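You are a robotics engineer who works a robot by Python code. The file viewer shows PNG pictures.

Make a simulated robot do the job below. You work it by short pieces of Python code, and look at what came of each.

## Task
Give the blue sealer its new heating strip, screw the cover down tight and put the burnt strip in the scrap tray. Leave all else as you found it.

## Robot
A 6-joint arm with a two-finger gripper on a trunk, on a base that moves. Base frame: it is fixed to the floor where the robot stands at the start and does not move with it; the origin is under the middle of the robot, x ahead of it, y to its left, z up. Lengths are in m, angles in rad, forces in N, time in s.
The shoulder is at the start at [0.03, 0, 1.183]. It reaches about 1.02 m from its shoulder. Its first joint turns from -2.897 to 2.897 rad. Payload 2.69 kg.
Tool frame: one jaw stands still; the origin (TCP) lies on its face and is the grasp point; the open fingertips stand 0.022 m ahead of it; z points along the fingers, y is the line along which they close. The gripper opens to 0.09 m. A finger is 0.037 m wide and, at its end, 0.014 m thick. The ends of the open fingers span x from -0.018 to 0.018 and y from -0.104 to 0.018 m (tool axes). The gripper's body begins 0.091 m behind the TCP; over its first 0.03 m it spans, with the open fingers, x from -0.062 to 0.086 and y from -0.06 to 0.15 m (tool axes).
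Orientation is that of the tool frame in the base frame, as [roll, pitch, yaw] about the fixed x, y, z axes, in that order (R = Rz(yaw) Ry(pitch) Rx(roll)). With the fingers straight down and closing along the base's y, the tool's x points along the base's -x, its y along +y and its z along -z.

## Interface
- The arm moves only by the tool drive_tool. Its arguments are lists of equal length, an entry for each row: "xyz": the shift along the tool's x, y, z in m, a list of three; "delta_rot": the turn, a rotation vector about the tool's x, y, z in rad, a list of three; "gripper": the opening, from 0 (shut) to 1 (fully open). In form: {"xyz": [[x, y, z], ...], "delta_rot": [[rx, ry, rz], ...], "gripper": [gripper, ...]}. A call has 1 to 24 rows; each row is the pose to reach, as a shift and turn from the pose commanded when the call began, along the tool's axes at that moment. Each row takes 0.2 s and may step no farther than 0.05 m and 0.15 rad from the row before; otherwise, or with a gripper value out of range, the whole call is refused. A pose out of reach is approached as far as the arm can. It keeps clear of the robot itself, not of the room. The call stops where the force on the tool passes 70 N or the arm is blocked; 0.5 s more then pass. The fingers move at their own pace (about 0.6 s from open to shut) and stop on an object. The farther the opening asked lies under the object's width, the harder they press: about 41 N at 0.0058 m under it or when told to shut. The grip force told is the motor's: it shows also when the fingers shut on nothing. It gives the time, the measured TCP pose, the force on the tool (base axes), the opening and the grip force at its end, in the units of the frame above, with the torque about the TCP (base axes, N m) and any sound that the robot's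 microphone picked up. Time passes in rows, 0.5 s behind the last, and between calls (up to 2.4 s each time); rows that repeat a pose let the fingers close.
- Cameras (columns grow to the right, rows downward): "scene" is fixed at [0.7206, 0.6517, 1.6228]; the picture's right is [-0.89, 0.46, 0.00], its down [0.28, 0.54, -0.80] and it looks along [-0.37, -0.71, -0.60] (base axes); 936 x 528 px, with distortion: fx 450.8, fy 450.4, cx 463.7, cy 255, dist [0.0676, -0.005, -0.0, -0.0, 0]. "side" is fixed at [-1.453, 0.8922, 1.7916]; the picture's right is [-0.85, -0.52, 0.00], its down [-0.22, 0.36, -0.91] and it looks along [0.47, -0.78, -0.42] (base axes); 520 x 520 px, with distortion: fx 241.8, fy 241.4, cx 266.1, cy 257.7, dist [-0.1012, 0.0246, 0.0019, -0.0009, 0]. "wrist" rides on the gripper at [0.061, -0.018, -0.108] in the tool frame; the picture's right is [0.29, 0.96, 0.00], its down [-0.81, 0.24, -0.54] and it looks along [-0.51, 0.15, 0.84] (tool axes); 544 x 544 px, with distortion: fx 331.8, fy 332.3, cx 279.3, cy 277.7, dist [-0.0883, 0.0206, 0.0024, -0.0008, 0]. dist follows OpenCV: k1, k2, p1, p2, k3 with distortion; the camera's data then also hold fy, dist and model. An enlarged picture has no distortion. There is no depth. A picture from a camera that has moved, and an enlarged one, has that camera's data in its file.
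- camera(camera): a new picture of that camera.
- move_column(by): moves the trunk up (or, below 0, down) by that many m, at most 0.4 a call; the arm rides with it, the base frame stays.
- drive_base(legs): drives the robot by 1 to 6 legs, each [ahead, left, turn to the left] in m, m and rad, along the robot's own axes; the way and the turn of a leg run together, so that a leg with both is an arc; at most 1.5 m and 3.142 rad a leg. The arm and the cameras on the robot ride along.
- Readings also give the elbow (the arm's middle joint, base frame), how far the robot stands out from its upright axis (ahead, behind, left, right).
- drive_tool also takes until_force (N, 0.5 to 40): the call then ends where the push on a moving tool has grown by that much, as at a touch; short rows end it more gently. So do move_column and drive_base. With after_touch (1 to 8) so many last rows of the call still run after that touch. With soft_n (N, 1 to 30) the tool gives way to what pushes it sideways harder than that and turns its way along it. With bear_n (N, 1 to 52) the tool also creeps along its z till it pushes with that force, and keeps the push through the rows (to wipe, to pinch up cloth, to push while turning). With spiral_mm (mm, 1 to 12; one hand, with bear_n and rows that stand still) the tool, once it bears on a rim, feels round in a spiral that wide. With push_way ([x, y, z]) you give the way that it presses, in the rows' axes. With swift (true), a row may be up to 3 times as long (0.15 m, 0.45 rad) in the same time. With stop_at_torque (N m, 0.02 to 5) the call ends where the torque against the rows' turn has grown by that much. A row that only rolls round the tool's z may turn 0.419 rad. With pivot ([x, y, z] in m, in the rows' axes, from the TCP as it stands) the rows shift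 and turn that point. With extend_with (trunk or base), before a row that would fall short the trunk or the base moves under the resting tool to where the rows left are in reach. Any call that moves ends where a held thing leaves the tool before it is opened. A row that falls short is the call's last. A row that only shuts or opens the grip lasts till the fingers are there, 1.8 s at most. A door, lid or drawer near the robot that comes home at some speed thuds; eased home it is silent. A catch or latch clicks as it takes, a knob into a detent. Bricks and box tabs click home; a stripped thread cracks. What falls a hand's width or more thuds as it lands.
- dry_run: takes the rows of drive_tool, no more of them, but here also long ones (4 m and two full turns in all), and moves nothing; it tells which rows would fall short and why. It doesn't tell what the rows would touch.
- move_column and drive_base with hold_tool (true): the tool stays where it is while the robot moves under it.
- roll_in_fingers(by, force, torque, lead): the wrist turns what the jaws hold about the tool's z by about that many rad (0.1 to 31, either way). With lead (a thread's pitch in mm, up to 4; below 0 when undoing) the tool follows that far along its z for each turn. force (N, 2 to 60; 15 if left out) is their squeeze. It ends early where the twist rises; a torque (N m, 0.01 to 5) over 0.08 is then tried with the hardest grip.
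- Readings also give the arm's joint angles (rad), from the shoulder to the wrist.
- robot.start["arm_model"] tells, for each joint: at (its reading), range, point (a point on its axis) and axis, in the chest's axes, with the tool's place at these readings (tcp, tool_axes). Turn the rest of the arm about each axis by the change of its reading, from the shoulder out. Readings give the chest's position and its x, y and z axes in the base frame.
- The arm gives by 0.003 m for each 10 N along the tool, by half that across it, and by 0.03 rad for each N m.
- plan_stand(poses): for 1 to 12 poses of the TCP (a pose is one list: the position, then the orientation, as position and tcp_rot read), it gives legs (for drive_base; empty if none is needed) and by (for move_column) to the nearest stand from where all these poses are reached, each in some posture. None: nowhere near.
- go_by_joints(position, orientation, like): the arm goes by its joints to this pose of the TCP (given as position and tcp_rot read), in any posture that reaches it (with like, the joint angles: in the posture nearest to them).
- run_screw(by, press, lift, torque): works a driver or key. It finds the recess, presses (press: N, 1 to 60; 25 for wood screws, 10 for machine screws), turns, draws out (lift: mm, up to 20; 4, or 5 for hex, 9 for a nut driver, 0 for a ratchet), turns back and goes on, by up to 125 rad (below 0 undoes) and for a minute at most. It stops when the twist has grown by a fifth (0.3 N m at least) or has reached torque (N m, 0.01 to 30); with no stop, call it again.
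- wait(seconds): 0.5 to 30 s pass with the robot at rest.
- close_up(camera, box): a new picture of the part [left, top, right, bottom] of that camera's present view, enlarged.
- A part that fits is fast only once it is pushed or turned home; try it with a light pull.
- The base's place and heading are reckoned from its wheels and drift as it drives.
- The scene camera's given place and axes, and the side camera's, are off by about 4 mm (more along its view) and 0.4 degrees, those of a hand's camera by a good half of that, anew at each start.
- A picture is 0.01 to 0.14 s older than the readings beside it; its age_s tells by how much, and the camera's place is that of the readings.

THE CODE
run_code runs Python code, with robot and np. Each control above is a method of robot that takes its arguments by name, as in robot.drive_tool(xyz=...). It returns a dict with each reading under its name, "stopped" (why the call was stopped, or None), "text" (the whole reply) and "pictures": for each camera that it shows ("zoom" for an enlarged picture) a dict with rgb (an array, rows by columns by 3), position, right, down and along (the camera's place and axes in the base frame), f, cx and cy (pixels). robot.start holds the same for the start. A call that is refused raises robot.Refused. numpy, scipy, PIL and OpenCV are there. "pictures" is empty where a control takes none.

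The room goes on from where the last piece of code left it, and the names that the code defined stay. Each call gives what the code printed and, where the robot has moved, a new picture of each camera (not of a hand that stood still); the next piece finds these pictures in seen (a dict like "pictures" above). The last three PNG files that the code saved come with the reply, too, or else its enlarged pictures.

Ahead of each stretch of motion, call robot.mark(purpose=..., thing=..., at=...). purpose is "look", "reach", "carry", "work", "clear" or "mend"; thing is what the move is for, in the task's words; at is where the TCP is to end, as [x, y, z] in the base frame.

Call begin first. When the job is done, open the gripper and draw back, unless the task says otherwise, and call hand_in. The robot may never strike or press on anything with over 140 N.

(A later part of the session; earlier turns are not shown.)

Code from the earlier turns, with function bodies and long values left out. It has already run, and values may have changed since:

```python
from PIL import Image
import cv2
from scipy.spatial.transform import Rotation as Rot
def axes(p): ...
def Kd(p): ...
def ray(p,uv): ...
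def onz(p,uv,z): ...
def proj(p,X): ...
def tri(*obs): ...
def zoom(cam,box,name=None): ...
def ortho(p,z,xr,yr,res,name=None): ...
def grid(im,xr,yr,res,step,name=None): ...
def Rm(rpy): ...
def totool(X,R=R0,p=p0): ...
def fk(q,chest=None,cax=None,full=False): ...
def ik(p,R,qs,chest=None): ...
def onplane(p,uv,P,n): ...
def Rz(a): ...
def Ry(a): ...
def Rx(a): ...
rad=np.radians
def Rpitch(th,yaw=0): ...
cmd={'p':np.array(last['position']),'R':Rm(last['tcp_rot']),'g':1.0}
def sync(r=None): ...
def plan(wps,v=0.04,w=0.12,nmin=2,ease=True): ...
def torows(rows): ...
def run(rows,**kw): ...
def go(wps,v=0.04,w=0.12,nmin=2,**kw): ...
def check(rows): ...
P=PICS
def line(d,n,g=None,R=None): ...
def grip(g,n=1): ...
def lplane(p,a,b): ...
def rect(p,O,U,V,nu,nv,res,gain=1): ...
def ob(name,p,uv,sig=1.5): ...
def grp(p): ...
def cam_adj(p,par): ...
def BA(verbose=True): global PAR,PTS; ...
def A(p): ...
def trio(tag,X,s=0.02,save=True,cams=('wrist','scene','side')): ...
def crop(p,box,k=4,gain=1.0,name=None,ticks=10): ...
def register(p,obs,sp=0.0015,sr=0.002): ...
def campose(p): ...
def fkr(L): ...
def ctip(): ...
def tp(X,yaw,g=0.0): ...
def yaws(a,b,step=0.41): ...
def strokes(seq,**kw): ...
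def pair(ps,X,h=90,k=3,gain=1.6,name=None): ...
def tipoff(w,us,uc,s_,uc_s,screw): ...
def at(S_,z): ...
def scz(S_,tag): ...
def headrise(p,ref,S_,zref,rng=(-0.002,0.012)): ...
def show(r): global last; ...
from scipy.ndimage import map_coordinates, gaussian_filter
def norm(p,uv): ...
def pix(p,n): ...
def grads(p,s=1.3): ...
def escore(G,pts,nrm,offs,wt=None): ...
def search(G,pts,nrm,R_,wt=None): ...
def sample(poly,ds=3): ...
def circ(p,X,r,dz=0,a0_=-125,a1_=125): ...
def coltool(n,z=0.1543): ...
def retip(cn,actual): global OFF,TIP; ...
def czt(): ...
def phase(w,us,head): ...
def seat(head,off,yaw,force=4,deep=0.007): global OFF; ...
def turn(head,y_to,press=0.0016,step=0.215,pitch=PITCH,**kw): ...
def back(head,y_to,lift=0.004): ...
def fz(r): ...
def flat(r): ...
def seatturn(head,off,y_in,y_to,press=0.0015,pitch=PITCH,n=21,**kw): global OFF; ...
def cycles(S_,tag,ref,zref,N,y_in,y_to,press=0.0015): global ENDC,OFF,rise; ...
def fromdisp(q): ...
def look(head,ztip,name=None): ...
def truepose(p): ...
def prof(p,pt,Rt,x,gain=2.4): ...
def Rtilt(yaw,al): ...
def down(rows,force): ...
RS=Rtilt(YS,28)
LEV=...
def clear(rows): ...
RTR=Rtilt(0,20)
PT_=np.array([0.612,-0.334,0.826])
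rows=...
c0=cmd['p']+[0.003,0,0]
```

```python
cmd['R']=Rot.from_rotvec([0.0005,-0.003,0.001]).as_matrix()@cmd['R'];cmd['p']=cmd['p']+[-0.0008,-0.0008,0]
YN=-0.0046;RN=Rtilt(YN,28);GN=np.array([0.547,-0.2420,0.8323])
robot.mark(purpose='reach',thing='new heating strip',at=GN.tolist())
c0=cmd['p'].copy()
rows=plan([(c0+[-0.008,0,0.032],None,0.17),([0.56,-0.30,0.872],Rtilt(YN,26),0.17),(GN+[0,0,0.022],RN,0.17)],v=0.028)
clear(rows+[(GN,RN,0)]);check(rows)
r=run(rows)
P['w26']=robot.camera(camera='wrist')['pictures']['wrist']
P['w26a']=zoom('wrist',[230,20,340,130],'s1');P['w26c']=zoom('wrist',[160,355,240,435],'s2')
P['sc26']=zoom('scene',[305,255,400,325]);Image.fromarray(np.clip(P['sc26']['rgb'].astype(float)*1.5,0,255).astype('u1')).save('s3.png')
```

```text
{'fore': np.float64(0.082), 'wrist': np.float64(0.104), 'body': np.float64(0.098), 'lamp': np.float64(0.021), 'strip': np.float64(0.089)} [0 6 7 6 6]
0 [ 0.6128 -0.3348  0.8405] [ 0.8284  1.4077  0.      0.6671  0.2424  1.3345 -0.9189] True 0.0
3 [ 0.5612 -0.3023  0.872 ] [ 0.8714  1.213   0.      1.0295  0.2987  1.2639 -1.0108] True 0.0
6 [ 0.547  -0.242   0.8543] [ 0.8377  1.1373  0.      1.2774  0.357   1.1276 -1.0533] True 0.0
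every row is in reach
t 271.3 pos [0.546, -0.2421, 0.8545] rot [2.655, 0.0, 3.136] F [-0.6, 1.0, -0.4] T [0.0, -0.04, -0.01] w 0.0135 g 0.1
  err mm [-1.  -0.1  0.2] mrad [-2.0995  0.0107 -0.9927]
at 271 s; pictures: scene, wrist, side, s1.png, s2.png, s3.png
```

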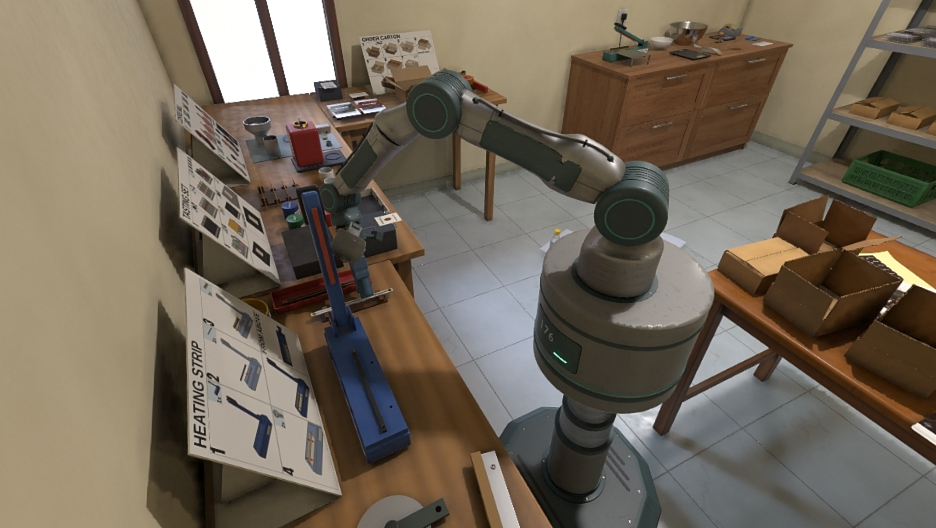

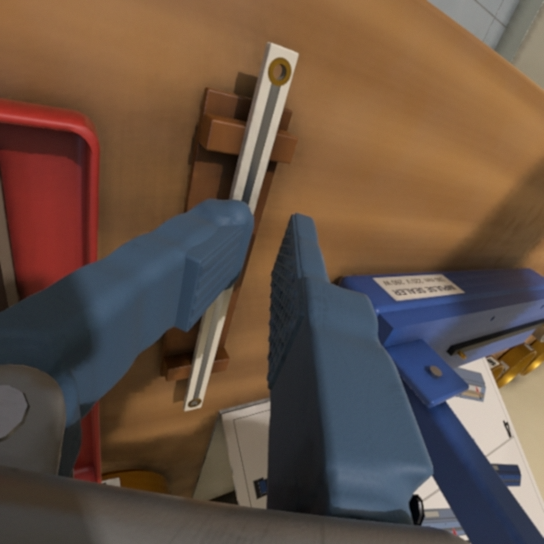

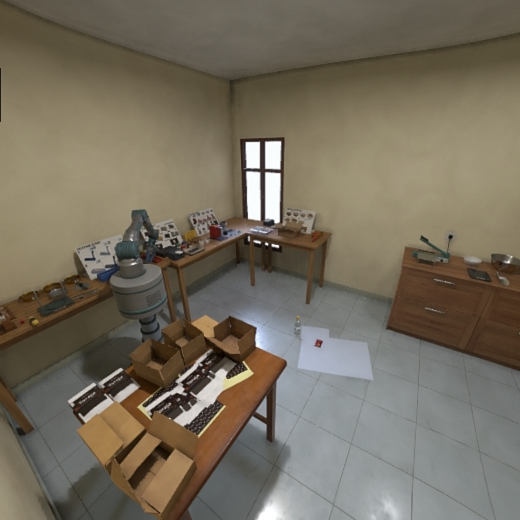

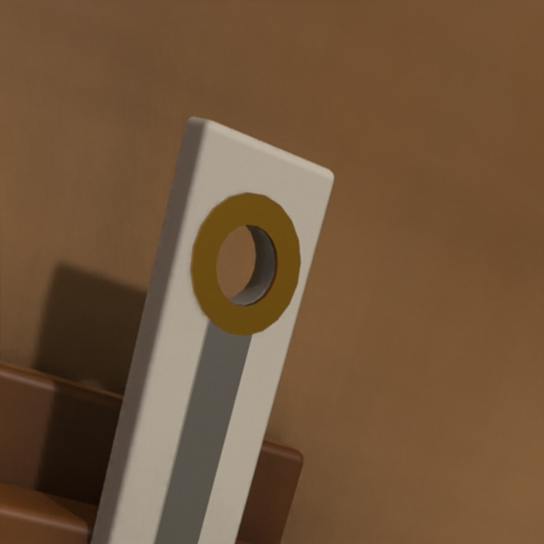

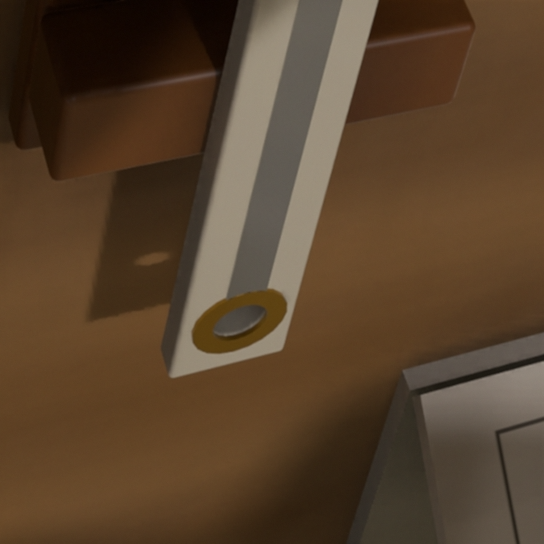

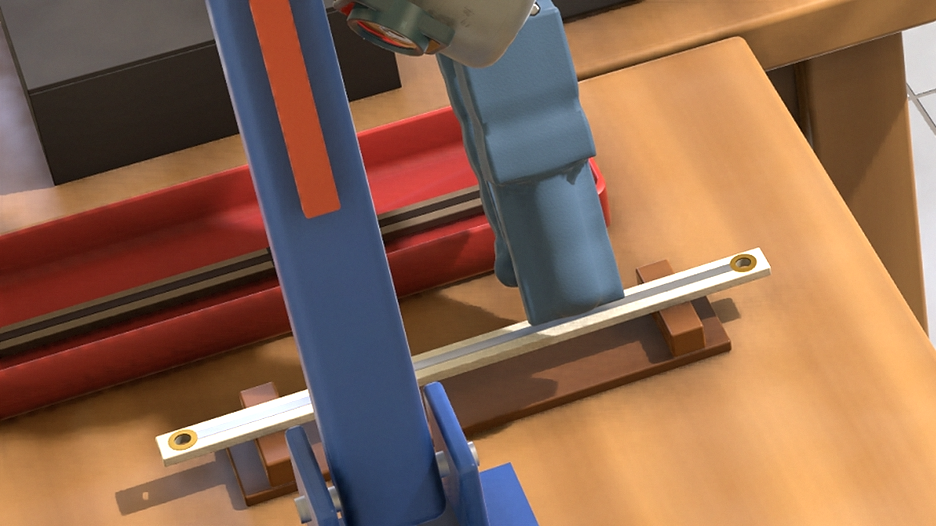

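```python
LS=np.linalg.norm(PTS['pinA']-PTS['pinB'])
def two(pa,ua,pb,ub,L=LS):
    """two points of equal height and known spacing, in the room as that shot has it"""
    o,v1=ray(A(pa),ua);_,v2=ray(A(pb),ub);v1=v1/-v1[2];v2=v2/-v2[2];h=L/np.linalg.norm(v1-v2);return o+v1*h,o+v2*h
e1,e2=two(P['w22a'],(311,254),P['w22'],(215.5,423));p_,R_=truepose(P['w22']);print('old',e1-p_,e2-p_,totool(e1,R_,p_),totool(e2,R_,p_))
o1,o2=totool(e1,R_,p_),totool(e2,R_,p_)
e1,e2=two(P['w26a'],(246,264.5),P['w26c'],(240,321));p_,R_=truepose(P['w26']);print('new',e1,e2,p_,totool(e1,R_,p_),totool(e2,R_,p_))
n1_,n2_=totool(e1,R_,p_),totool(e2,R_,p_)
def at0(a_,b_): return a_+(b_-a_)*a_[0]/(a_[0]-b_[0])
mv=R_@(at0(n1_,n2_)-at0(o1,o2));print('move',mv)
print(tri((A(P['w26a']),(246,264.5)),(A(P['sc26']),(743,263))),tri((A(P['w26c']),(240,321)),(A(P['sc26']),(183,439))))
```

```text
old [-0.0015 -0.0756 -0.0079] [-0.0011  0.121  -0.0079] [ 0.0756 -0.0024  0.0073] [-0.1209 -0.0027  0.0081]
new [ 0.4824 -0.2438  0.8237] [ 0.679  -0.245   0.8237] [ 0.5458 -0.2415  0.8564] [ 0.0634 -0.0176  0.0275] [-0.1331 -0.0177  0.0279]
move [ 0.     -0.004  -0.0248]
(array([ 0.4825, -0.2434,  0.8229]), [7.364941226035209e-05, 7.364941226007368e-05]) (array([ 0.679 , -0.2447,  0.8234]), [0.0004063555896332375, 0.0004063555896333298])
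at 271 s; pictures: none, as the robot has not moved
```

```python
c0=cmd['p'].copy();g0=c0+[0,-0.003,-0.0252]
r=run([(c0+[0,-0.0015,-0.005],RN,0.17),(c0+[0,-0.002,-0.014],RN,0.17),(c0+[0,-0.0023,-0.022],RN,0.17),(g0,RN,0.17)])
wa_=zoom('wrist',[280,30,380,130],'s1');wc_=zoom('wrist',[170,390,250,470],'s2')
```

```text
t 272.4 pos [0.5472, -0.2441, 0.8304] rot [2.655, 0.0, 3.136] F [-0.1, 0.0, 0.8] T [-0.03, -0.01, -0.02] w 0.0135 g 0.0
  err mm [0.2 0.9 1.3] mrad [-2.0995  0.0107 -0.9927]
at 273 s; pictures: scene, wrist, side, s1.png, s2.png
```

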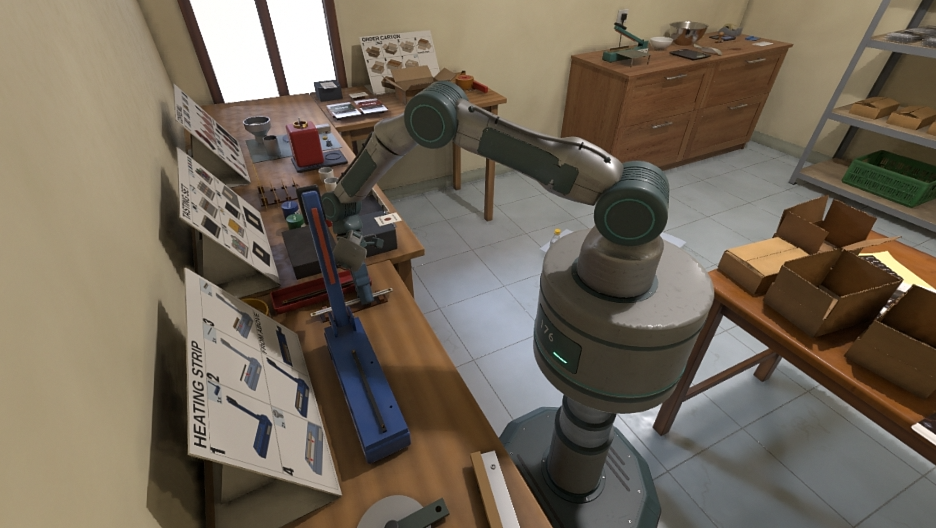

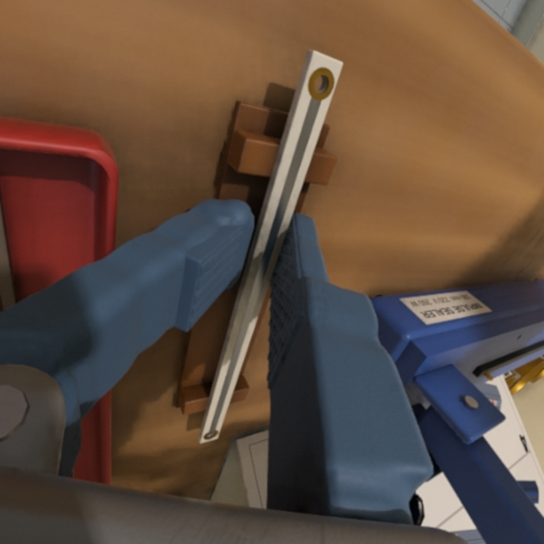

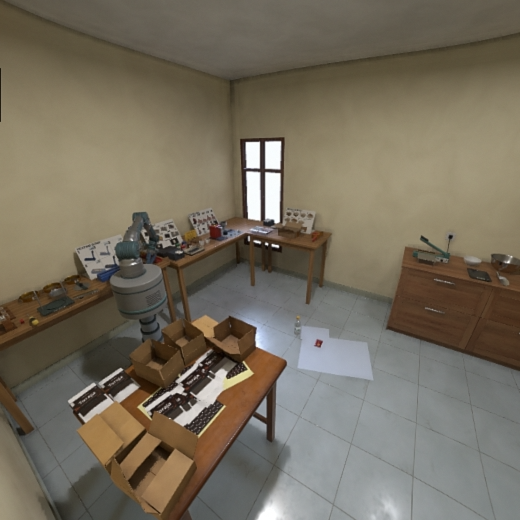

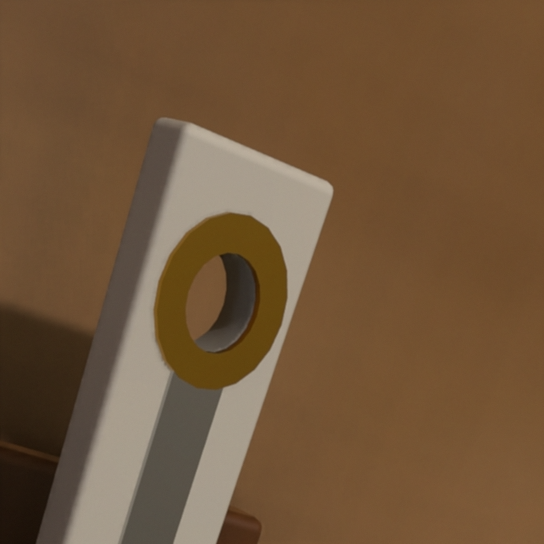

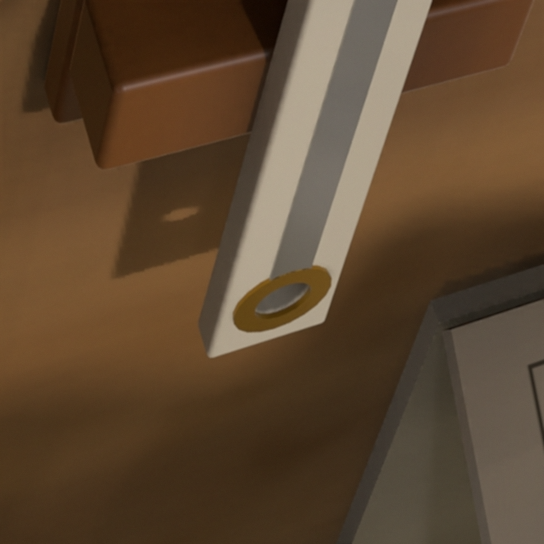

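```python
e1,e2=two(wa_,(221.5,302),wc_,(282.5,298));p_,R_=truepose(wa_)
mv=R_@(at0(totool(e1,R_,p_),totool(e2,R_,p_))-at0(o1,o2));print('left',mv)
assert np.abs(mv).max()<0.0025
g0=cmd['p']+[0,mv[1]*0.7,min(0,mv[2])]
r=run([(g0,RN,0.13),(g0,RN,0.03),(g0,RN,0.03)])
assert 0.006<r['gripper_width']<0.011 and r['grip_force']>15
HP=np.array([0.6325,0.0265,0.891])
robot.mark(purpose='carry',thing='new heating strip',at=[0.6325,0.0265,0.878])
rows=plan([(g0+[-0.002,0,0.022],None,None),([0.47,-0.235,0.895],Rtilt(0.03,28),None),([0.425,-0.15,0.92],Rtilt(0.3,27),None),([0.46,-0.03,0.93],Rtilt(0.85,26),None),([0.575,0.025,0.925],Rtilt(1.45,28),None),(HP+[-0.003,0,0.012],RS,None),(HP,RS,None)],v=0.036,w=0.135)
print(len(rows));clear(rows)
r=run(rows)
P['w27']=robot.camera(camera='wrist')['pictures']['wrist']
wa_=zoom('wrist',[270,35,360,125],'s1');wc_=zoom('wrist',[180,395,240,455],'s2')
sA=zoom('scene',[365,402,400,437],'s3')
```

```text
left [-0.     -0.0016  0.0003]
t 273.4 pos [0.5464, -0.2458, 0.8297] rot [2.654, 0.001, 3.136] F [0.4, 0.4, -0.1] T [0.01, -0.01, -0.02] w 0.0104 g 30.1
  >> ['mean force: [0.14, -0.02, 0.32]']
  err mm [-0.6     0.2989  0.6   ] mrad [-1.1046 -0.9944 -0.9932]
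18
{'fore': np.float64(0.047), 'wrist': np.float64(0.037), 'body': np.float64(0.049), 'lamp': np.float64(0.024), 'strip': np.float64(0.02)} [10 10 13  0  5]
t 278.2 pos [0.6332, 0.0271, 0.891] rot [2.65, 0.0, -1.581] F [-0.8, 1.4, -0.3] T [-0.01, -0.02, 0.04] w 0.0104 g 29.9
  err mm [ 0.7  0.6 -0. ] mrad [ 0.0224  2.9004 -4.9506]
at 278 s; pictures: scene, wrist, side, s1.png, s2.png, s3.png
```

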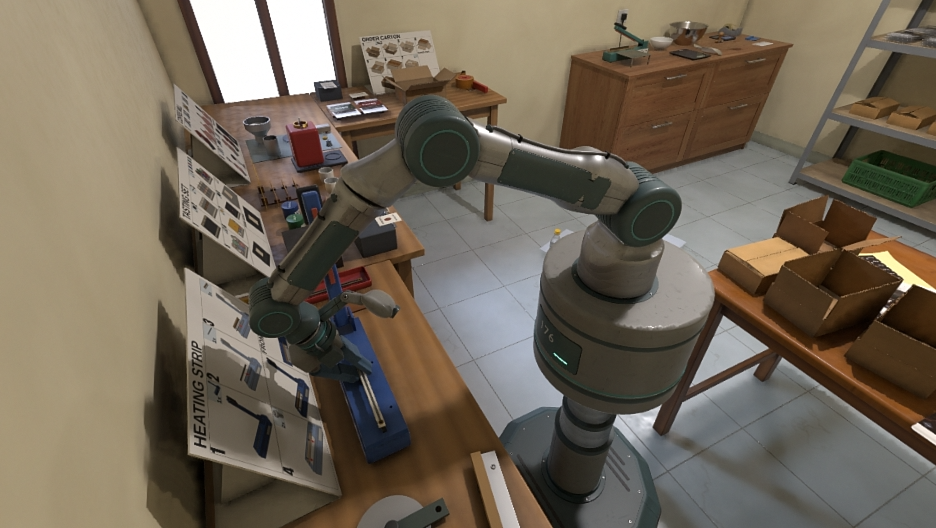

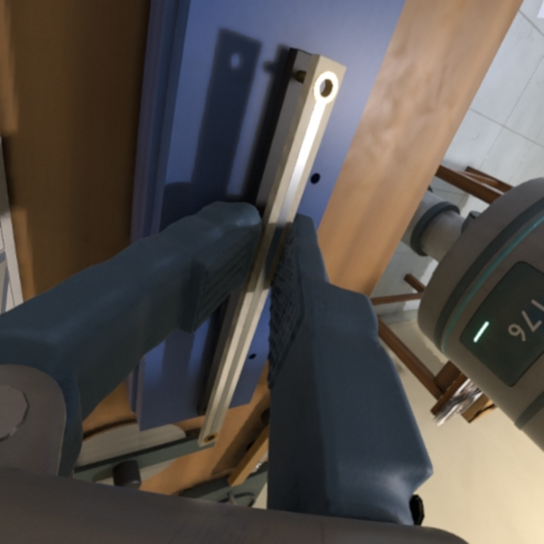

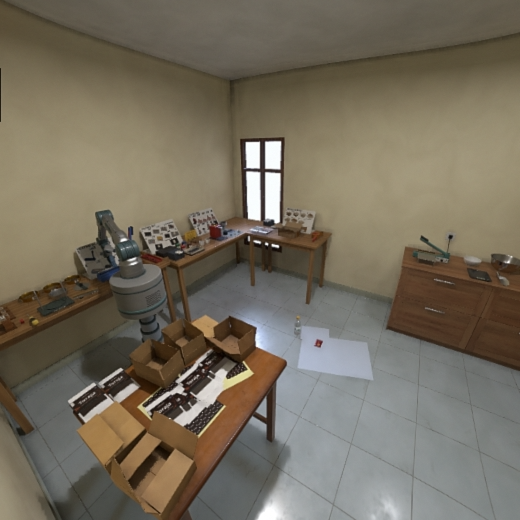

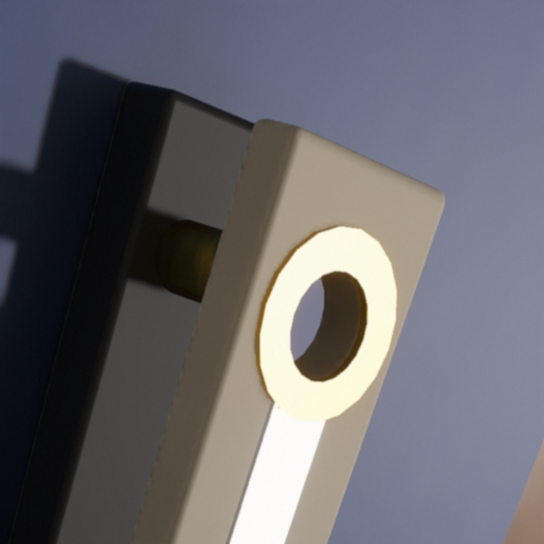

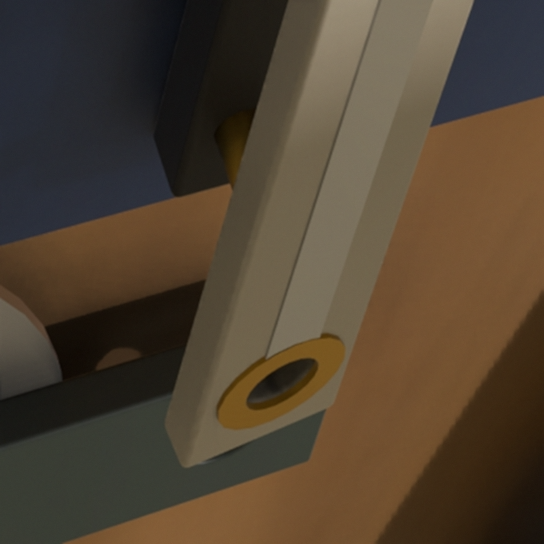

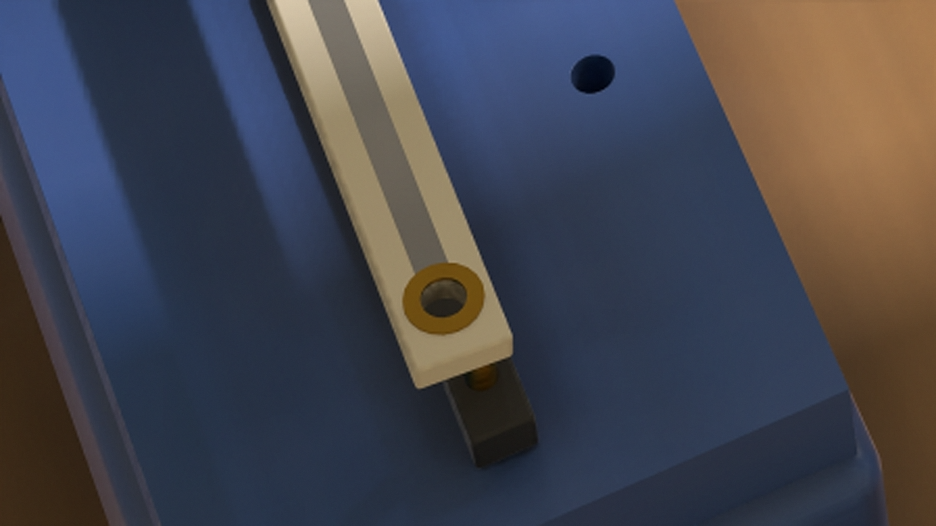

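```python
def darkblob(p,X,rpx=None):
    u=proj(A(p),X)[0];dist=(np.array(X)-p['position'])@np.array(p['along']);rp=int(p['f']*0.007/dist)
    I=p['rgb'].astype(float).sum(2);x0,y0=max(0,int(u[0])-rp),max(0,int(u[1])-rp);Q=gaussian_filter(I[y0:y0+2*rp,x0:x0+2*rp],1)
    th=(np.median(Q)+np.percentile(Q,2))/2+0.1*(np.median(Q)-np.percentile(Q,2))
    n,lab,stt,cen=cv2.connectedComponentsWithStats((Q<th).astype('u1'));i=1+np.argmin([np.linalg.norm(cen[j]+[x0,y0]-u)+1e3*(stt[j,4]<40) for j in range(1,n)])
    return cen[i]+[x0,y0]
hb_=zoom('wrist',[295,158,335,198]);ha_=zoom('wrist',[228,340,298,410],'s1')
ub=darkblob(hb_,PTS['holeB']);ua=darkblob(ha_,PTS['holeA']);print(ub,ua)
crop(sA,(380,240,560,420),4,1.6,'s2');crop(wc_,(150,310,360,480),4,1.8,'s3');
```

```text
[273.4918 280.3099] [190.5619 125.3419]
at 278 s; pictures: s1.png, s2.png, s3.png
```

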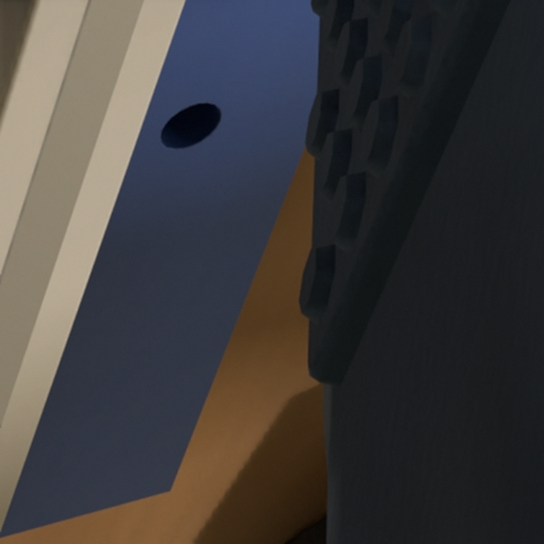

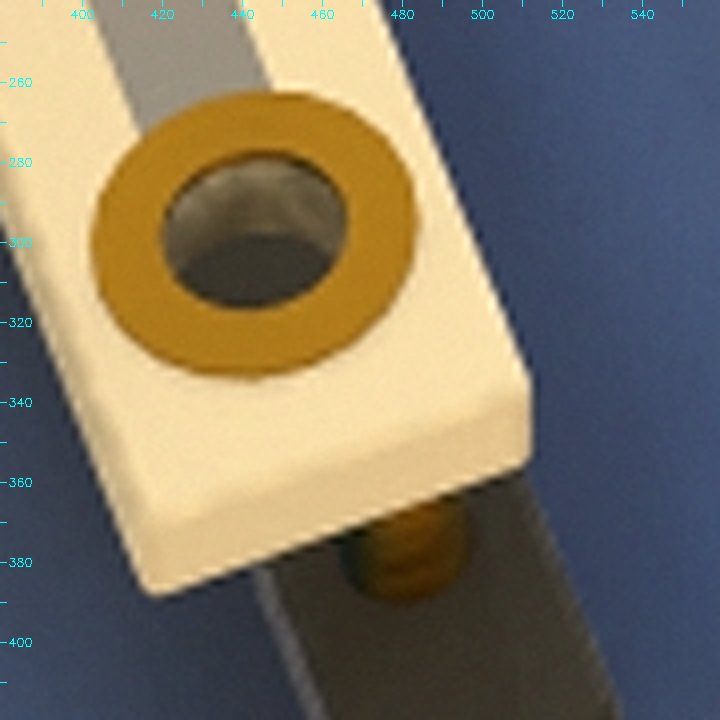

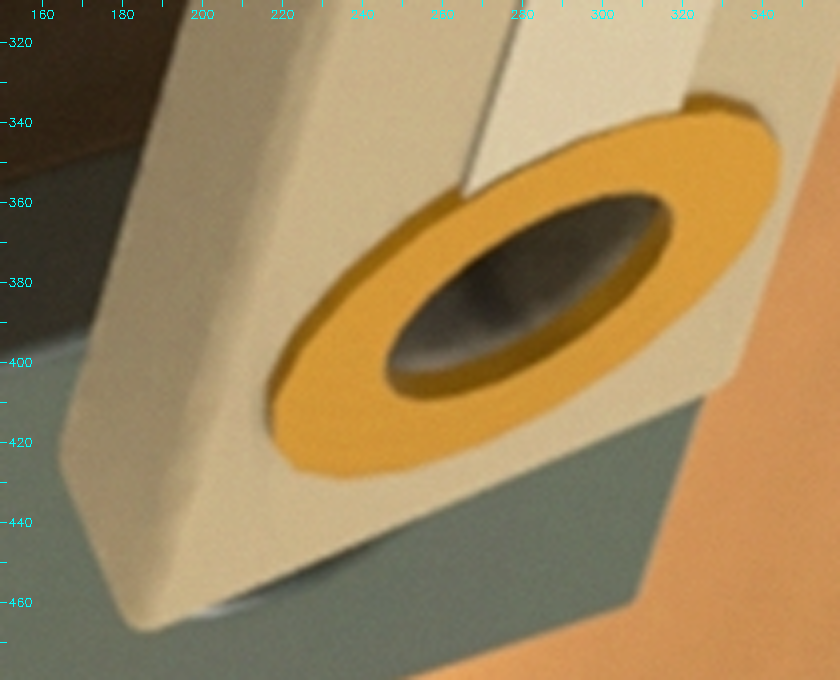

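```python
register(hb_,[(hb_,ub,PTS['holeB']),(ha_,ua,PTS['holeA']),(ha_,(172,491),PTS['deckA'])],sp=0.002,sr=0.002)
def strip_pose(wa_,u_b,wc_,u_a,sA,u_s):
    EA,e=tri((A(wc_),u_a),(A(sA),u_s))
    o,v=ray(A(wa_),u_b);m=o-EA;b_=m@v;t=-b_+np.array([-1,1])*np.sqrt(max(0,b_*b_-(m@m-LS*LS)))
    return EA,e,onz(A(wa_),u_b,EA[2])
EA,e,EB=strip_pose(wa_,(328.5,326),wc_,(282,383),sA,(443.3,297.5))
print(EA,e,(EA-PTS['pinA'])*1e3,(EB-PTS['pinB'])*1e3)
# roll: end edge seen in the wrist picture, on the plane across the strip
n_=np.array([0,1.,0])
c1=onplane(A(wc_),(192,465.5),EA+[0,0.0077,0],n_);c2=onplane(A(wc_),(325,408.5),EA+[0,0.0077,0],n_);print('roll A',np.degrees(np.arctan2(c1[2]-c2[2],c1[0]-c2[0])))
c1=onplane(A(sA),(421,388),EA+[0,0.0077,0],n_);c2=onplane(A(sA),(509,357),EA+[0,0.0077,0],n_);print('roll scene',np.degrees(np.arctan2(c1[2]-c2[2],c1[0]-c2[0])))
# depth of eyelet B from its ring's size, against the old strip's
def ringfit(p,u,R_):
    I=p['rgb'].astype(float);m=((I[...,0]>235)&(I[...,0]-I[...,2]>25)).astype('u1') if I[int(u[1])-75,int(u[0])+15,0]>235 else ((I[...,0]-I[...,2]>0.7*I[...,0])).astype('u1')
    yy,xx=np.mgrid[:m.shape[0],:m.shape[1]];m[(xx-u[0])**2+(yy-u[1])**2>R_*R_]=0
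    c=max(cv2.findContours(m,cv2.RETR_EXTERNAL,cv2.CHAIN_APPROX_NONE)[0],key=cv2.contourArea);return cv2.convexHull(c)[:,0].astype(float)
for p,u,z_ in[(P['w22a'],(311,254),0.8699),(wa_,(328,326),EA[2])]:
    if p is P['w22a']: register(p,[(p,(329,247),PTS['pinB']),(P['w22'],(338.5,163.5),PTS['holeB']),(P['w22'],(338.5,163.5),PTS['holeB']),(P['w22'],(262.5,359),PTS['holeA'])]+[(P['w22'],(215.5,423),[0.6318,0.1589,0.8699])]*4)
    Q=np.array([onz(A(p),q,z_) for q in ringfit(p,u,115)]);print('ring size',np.ptp(Q,axis=0)*1e3,truepose(p)[0])
```

```text
reg [ 0.5882  0.1544 -0.7777  1.3031 -0.2459  1.8942] [-0.3 -0.1  0.9  0.4 -0.2 -0.2]
[0.6355 0.1599 0.8851] [4.26882571274676e-05, 4.268825712759568e-05] [ 2.919   0.9746 12.4354] [ 1.7493  0.9106 12.3865]
roll A 5.075785633172112
roll scene 7.078704253139293
reg [-0.2308 -1.6473 -1.1623 -1.48   -0.1233 -0.7294] [ 0.2 -0.  -0.2  0.1 -0.2  0.1 -0.1  0.7 -0.3 -0.4 -0.3 -0.4 -0.3 -0.4 -0.3 -0.4]
ring size [8.6856 9.5916 0.    ] [0.6325 0.0384 0.8782]
ring size [8.4269 9.5182 0.    ] [0.6344 0.0265 0.8911]
at 278 s; pictures: none, as the robot has not moved
```

```python
def rigid(center,dR,dp,ptrue):
    """turn the hand by dR about the true point center and shift it"""
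    arm=ptrue-center
    return cmd['p']+dR@arm-arm+dp,dR@cmd['R']
ptrue=truepose(hb_)[0]
dR=Rz(0.0071)@Ry(-rad(2))
p1,R1=rigid(EA,dR,np.array([-0.0033,-0.001,-0.0062]),ptrue)
r=go([(p1,R1,None)],nmin=3)
def strip_pics():
    global wa_,wc_,sA,hb_,ha_
    wa_=zoom('wrist',[270,35,360,125]);wc_=zoom('wrist',[180,395,240,455]);sA=zoom('scene',[365,402,400,437])
    w0=robot.camera(camera='wrist')['pictures']['wrist']
    u=proj(A(w0),PTS['holeB'])[0].astype(int);hb_=zoom('wrist',[int(u[0])-20,int(u[1])-20,int(u[0])+20,int(u[1])+20]);ha_=zoom('wrist',[228,345,298,415])
    Image.fromarray(np.hstack([wa_['rgb'],ha_['rgb']])).save('s1.png')
    crop(sA,(380,260,560,420),4,1.6,'s2');crop(wc_,(150,260,380,480),3,1.8,'s3')
strip_pics()
```

```text
t 279.1 pos [0.6301, 0.0251, 0.8854] rot [2.682, 0.003, -1.572] F [0.1, 0.9, -0.4] T [-0.01, -0.02, -0.03] w 0.0104 g 30.2
  err mm [ 0.1594 -0.3935  0.6447] mrad [ 2.8148  5.8075 -3.0445]
at 279 s; pictures: scene, wrist, side, s1.png, s2.png, s3.png
```

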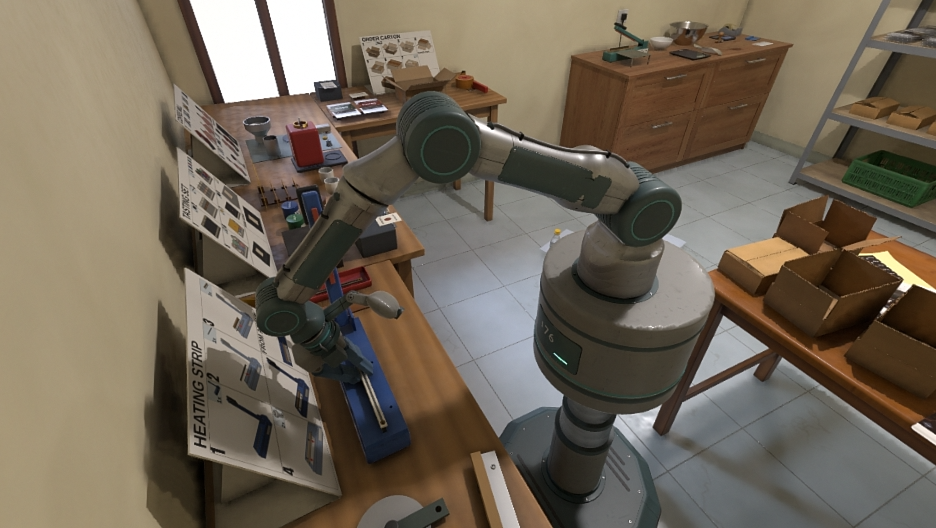

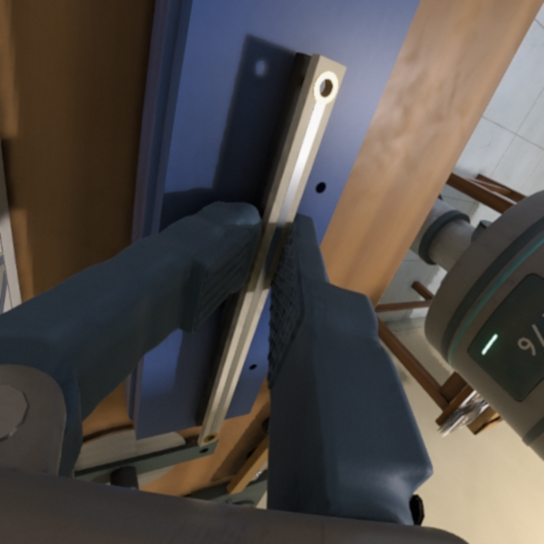

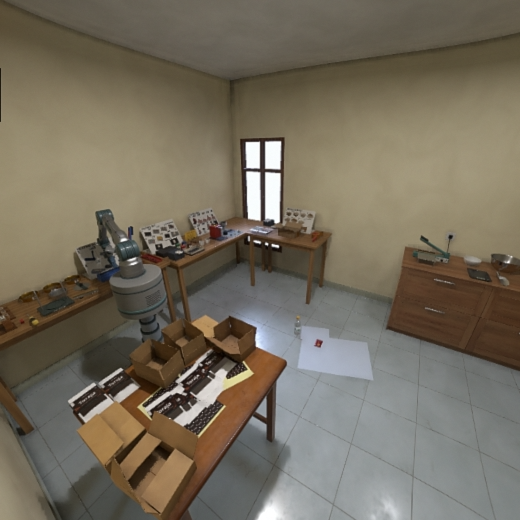

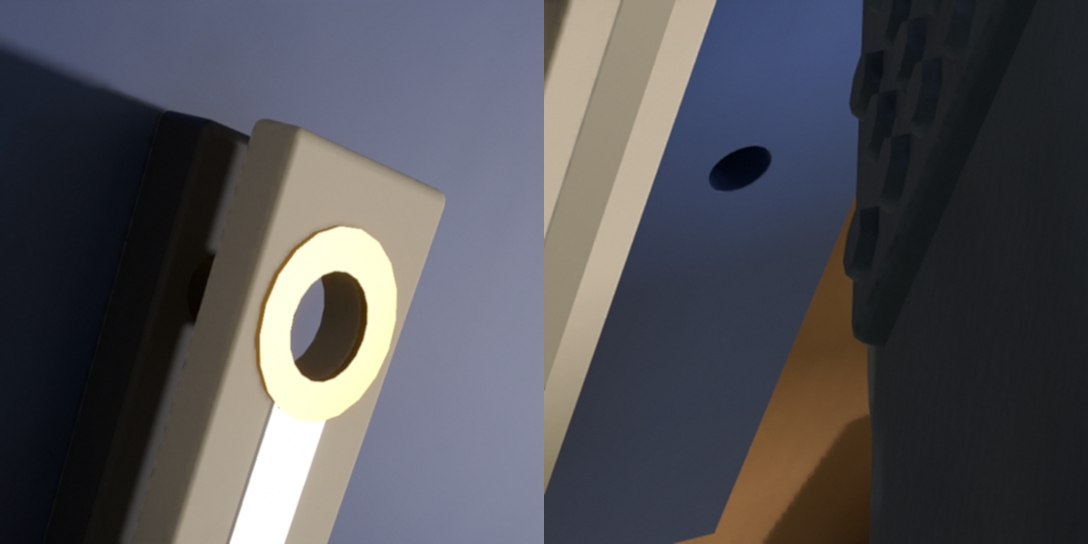

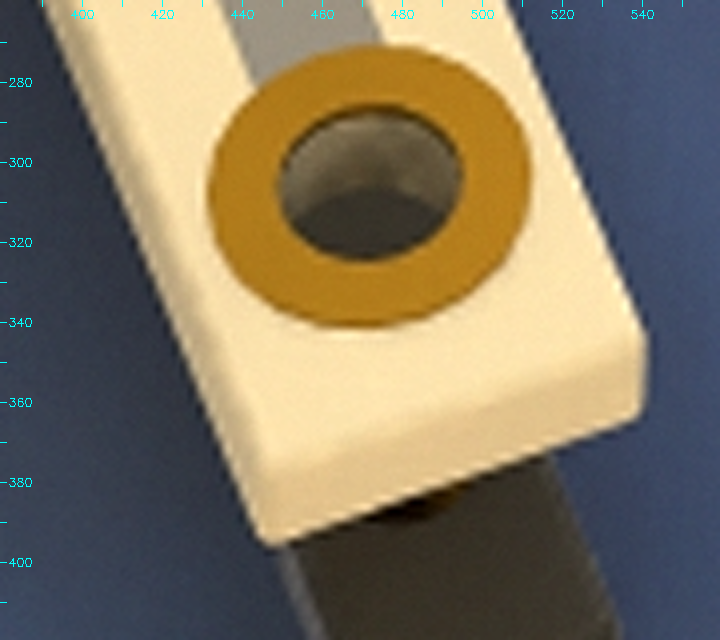

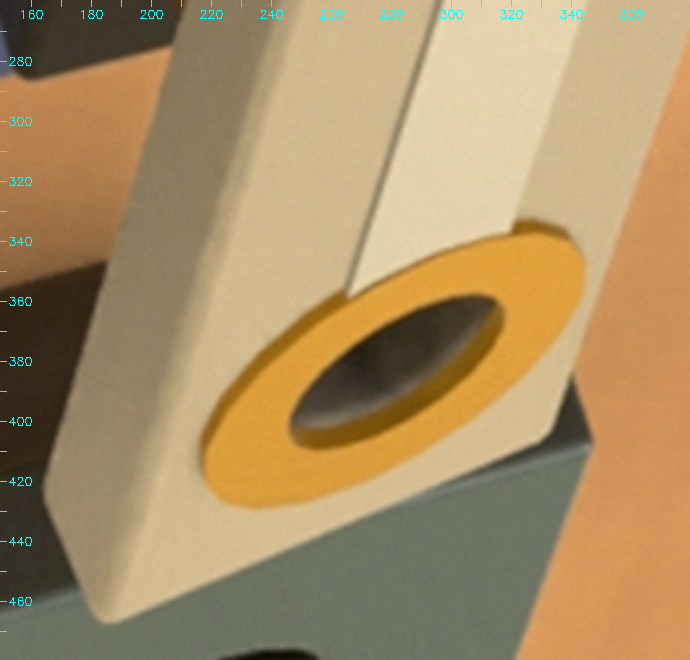

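```python
ub=darkblob(hb_,PTS['holeB']);ua=darkblob(ha_,PTS['holeA'])
register(hb_,[(hb_,ub,PTS['holeB']),(ha_,ua,PTS['holeA']),(ha_,(171,533),PTS['deckA'])],sp=0.002,sr=0.002)
EA,e,EB=strip_pose(wa_,(328.5,326),wc_,(282,383),sA,(472,305.5))
print(EA,e,(EA-PTS['pinA'])*1e3,(EB-PTS['pinB'])*1e3,truepose(hb_)[0])
```

```text
reg [ 0.0524 -0.6142 -1.3472  0.2917 -0.2345  1.333 ] [-0.1 -0.1  0.4  0.4 -0.1 -0.3]
[0.6322 0.1585 0.8791] [7.279641057547138e-05, 7.279641057570394e-05] [-0.452  -0.4635  6.3912] [ 0.7213 -0.3085  6.3422] [0.632  0.0252 0.8844]
at 279 s; pictures: none, as the robot has not moved
```

```python
p1,R1=rigid(EA,Rz(-0.004),np.array([0,0.0004,0]),truepose(hb_)[0])
r=down([(p1+[0,0,-dz],R1,0.03) for dz in(0.0005,0.0015,0.003,0.0045,0.006,0.0075,0.009)],3)
strip_pics()
P['sd28']=zoom('side',[96,262,120,286],'s3')
```

```text
t 281.0 pos [0.6306, 0.0261, 0.8798] rot [2.689, 0.001, -1.571] F [-1.1, 0.2, 1.8] T [0.03, -0.03, -0.03] w 0.0104 g 30.2
  >> ["stopped in row 7: the force on the tool changed by as much as was asked; the commanded pose now lies on the row's line, as far along as the tool got"]
at 281 s; pictures: scene, wrist, side, s1.png, s2.png, s3.png
```

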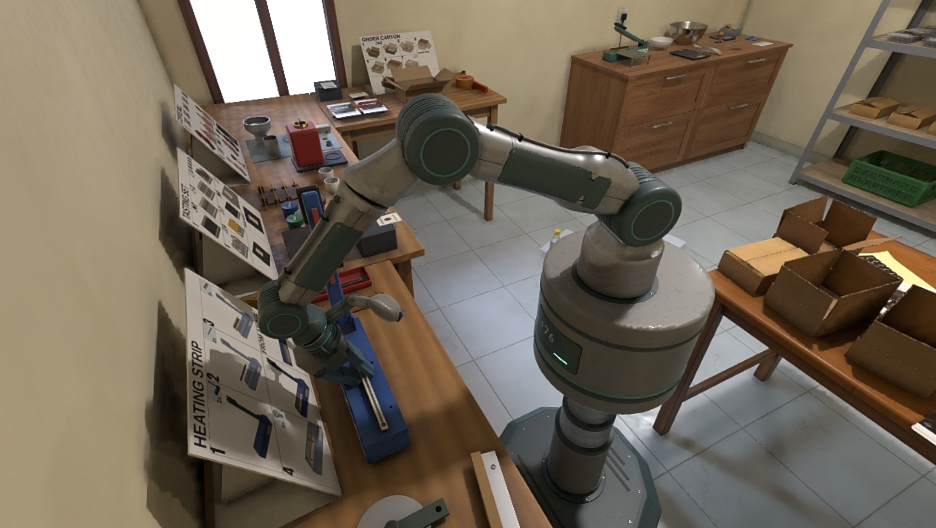

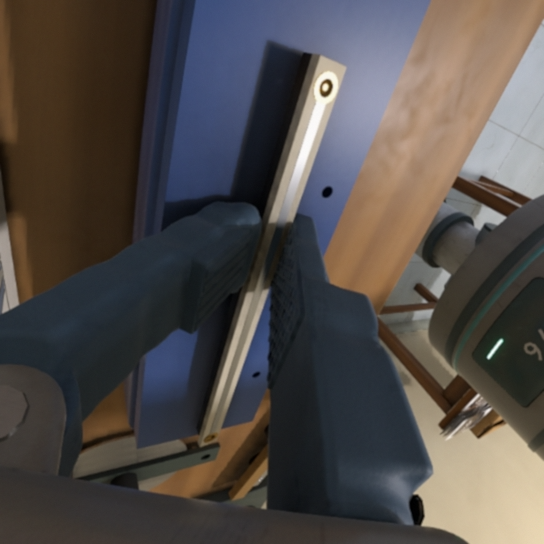

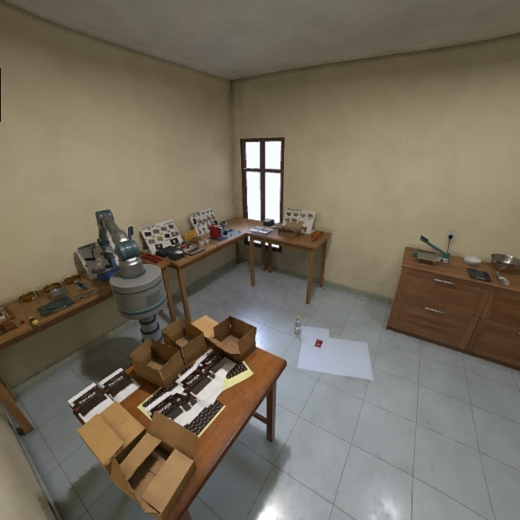

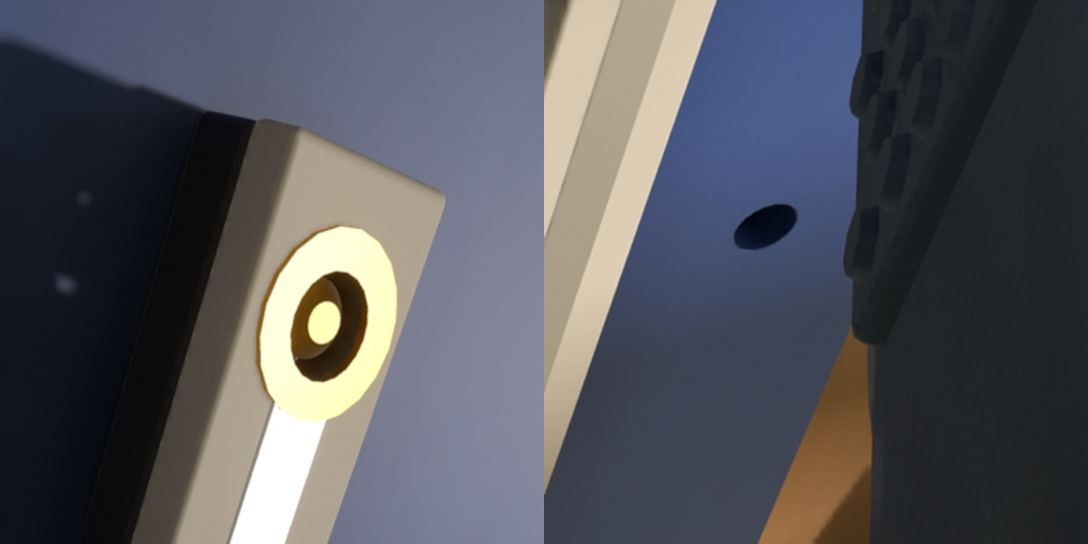

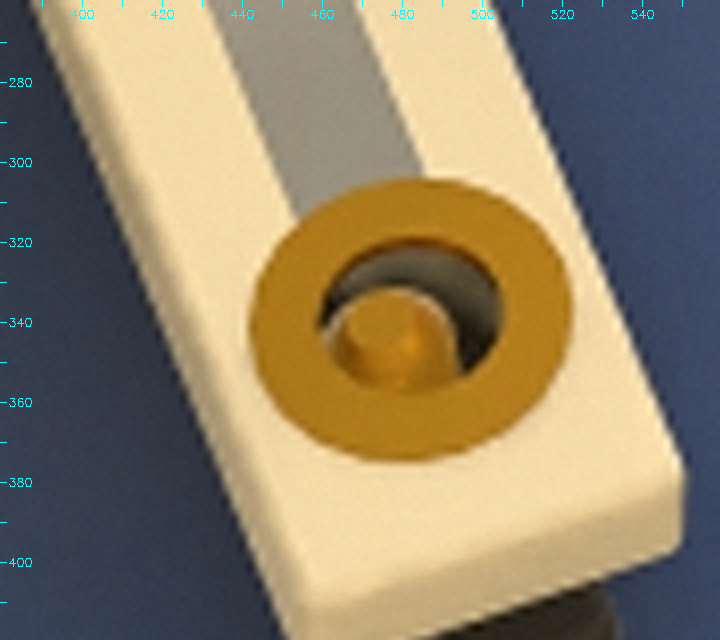

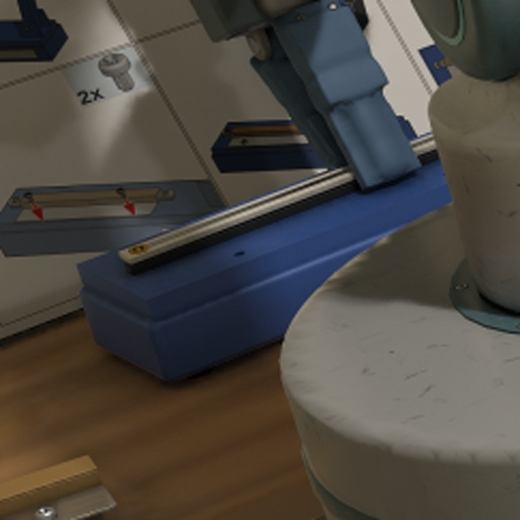

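```python
c0=cmd['p'].copy()
robot.mark(purpose='clear',thing='new heating strip',at=(c0+[0,0,0.02]).tolist())
r=run([(c0,R1,0.165),(c0+[0,0,0.002],R1,0.165),(c0+[-0.0005,0,0.006],R1,0.165),(c0+[-0.0005,0,0.018],R1,0.2)])
sA=zoom('scene',[365,402,400,437],'s1');wa_=zoom('wrist',[255,30,345,120],'s2');P['sd29']=zoom('side',[96,262,120,286],'s3')
print(proj(A(sA),PTS['eyeA']))
```

```text
t 282.6 pos [0.6287, 0.0263, 0.8971] rot [2.691, 0.003, -1.571] F [0.3, 0.7, -0.5] T [0.0, -0.01, 0.03] w 0.0184 g 0.1
  err mm [-0.2075  0.4046 -0.7   ] mrad [ 2.8129 -3.1967  1.9411]
[[478.3279 354.0034]]
at 283 s; pictures: scene, wrist, side, s1.png, s2.png, s3.png
```

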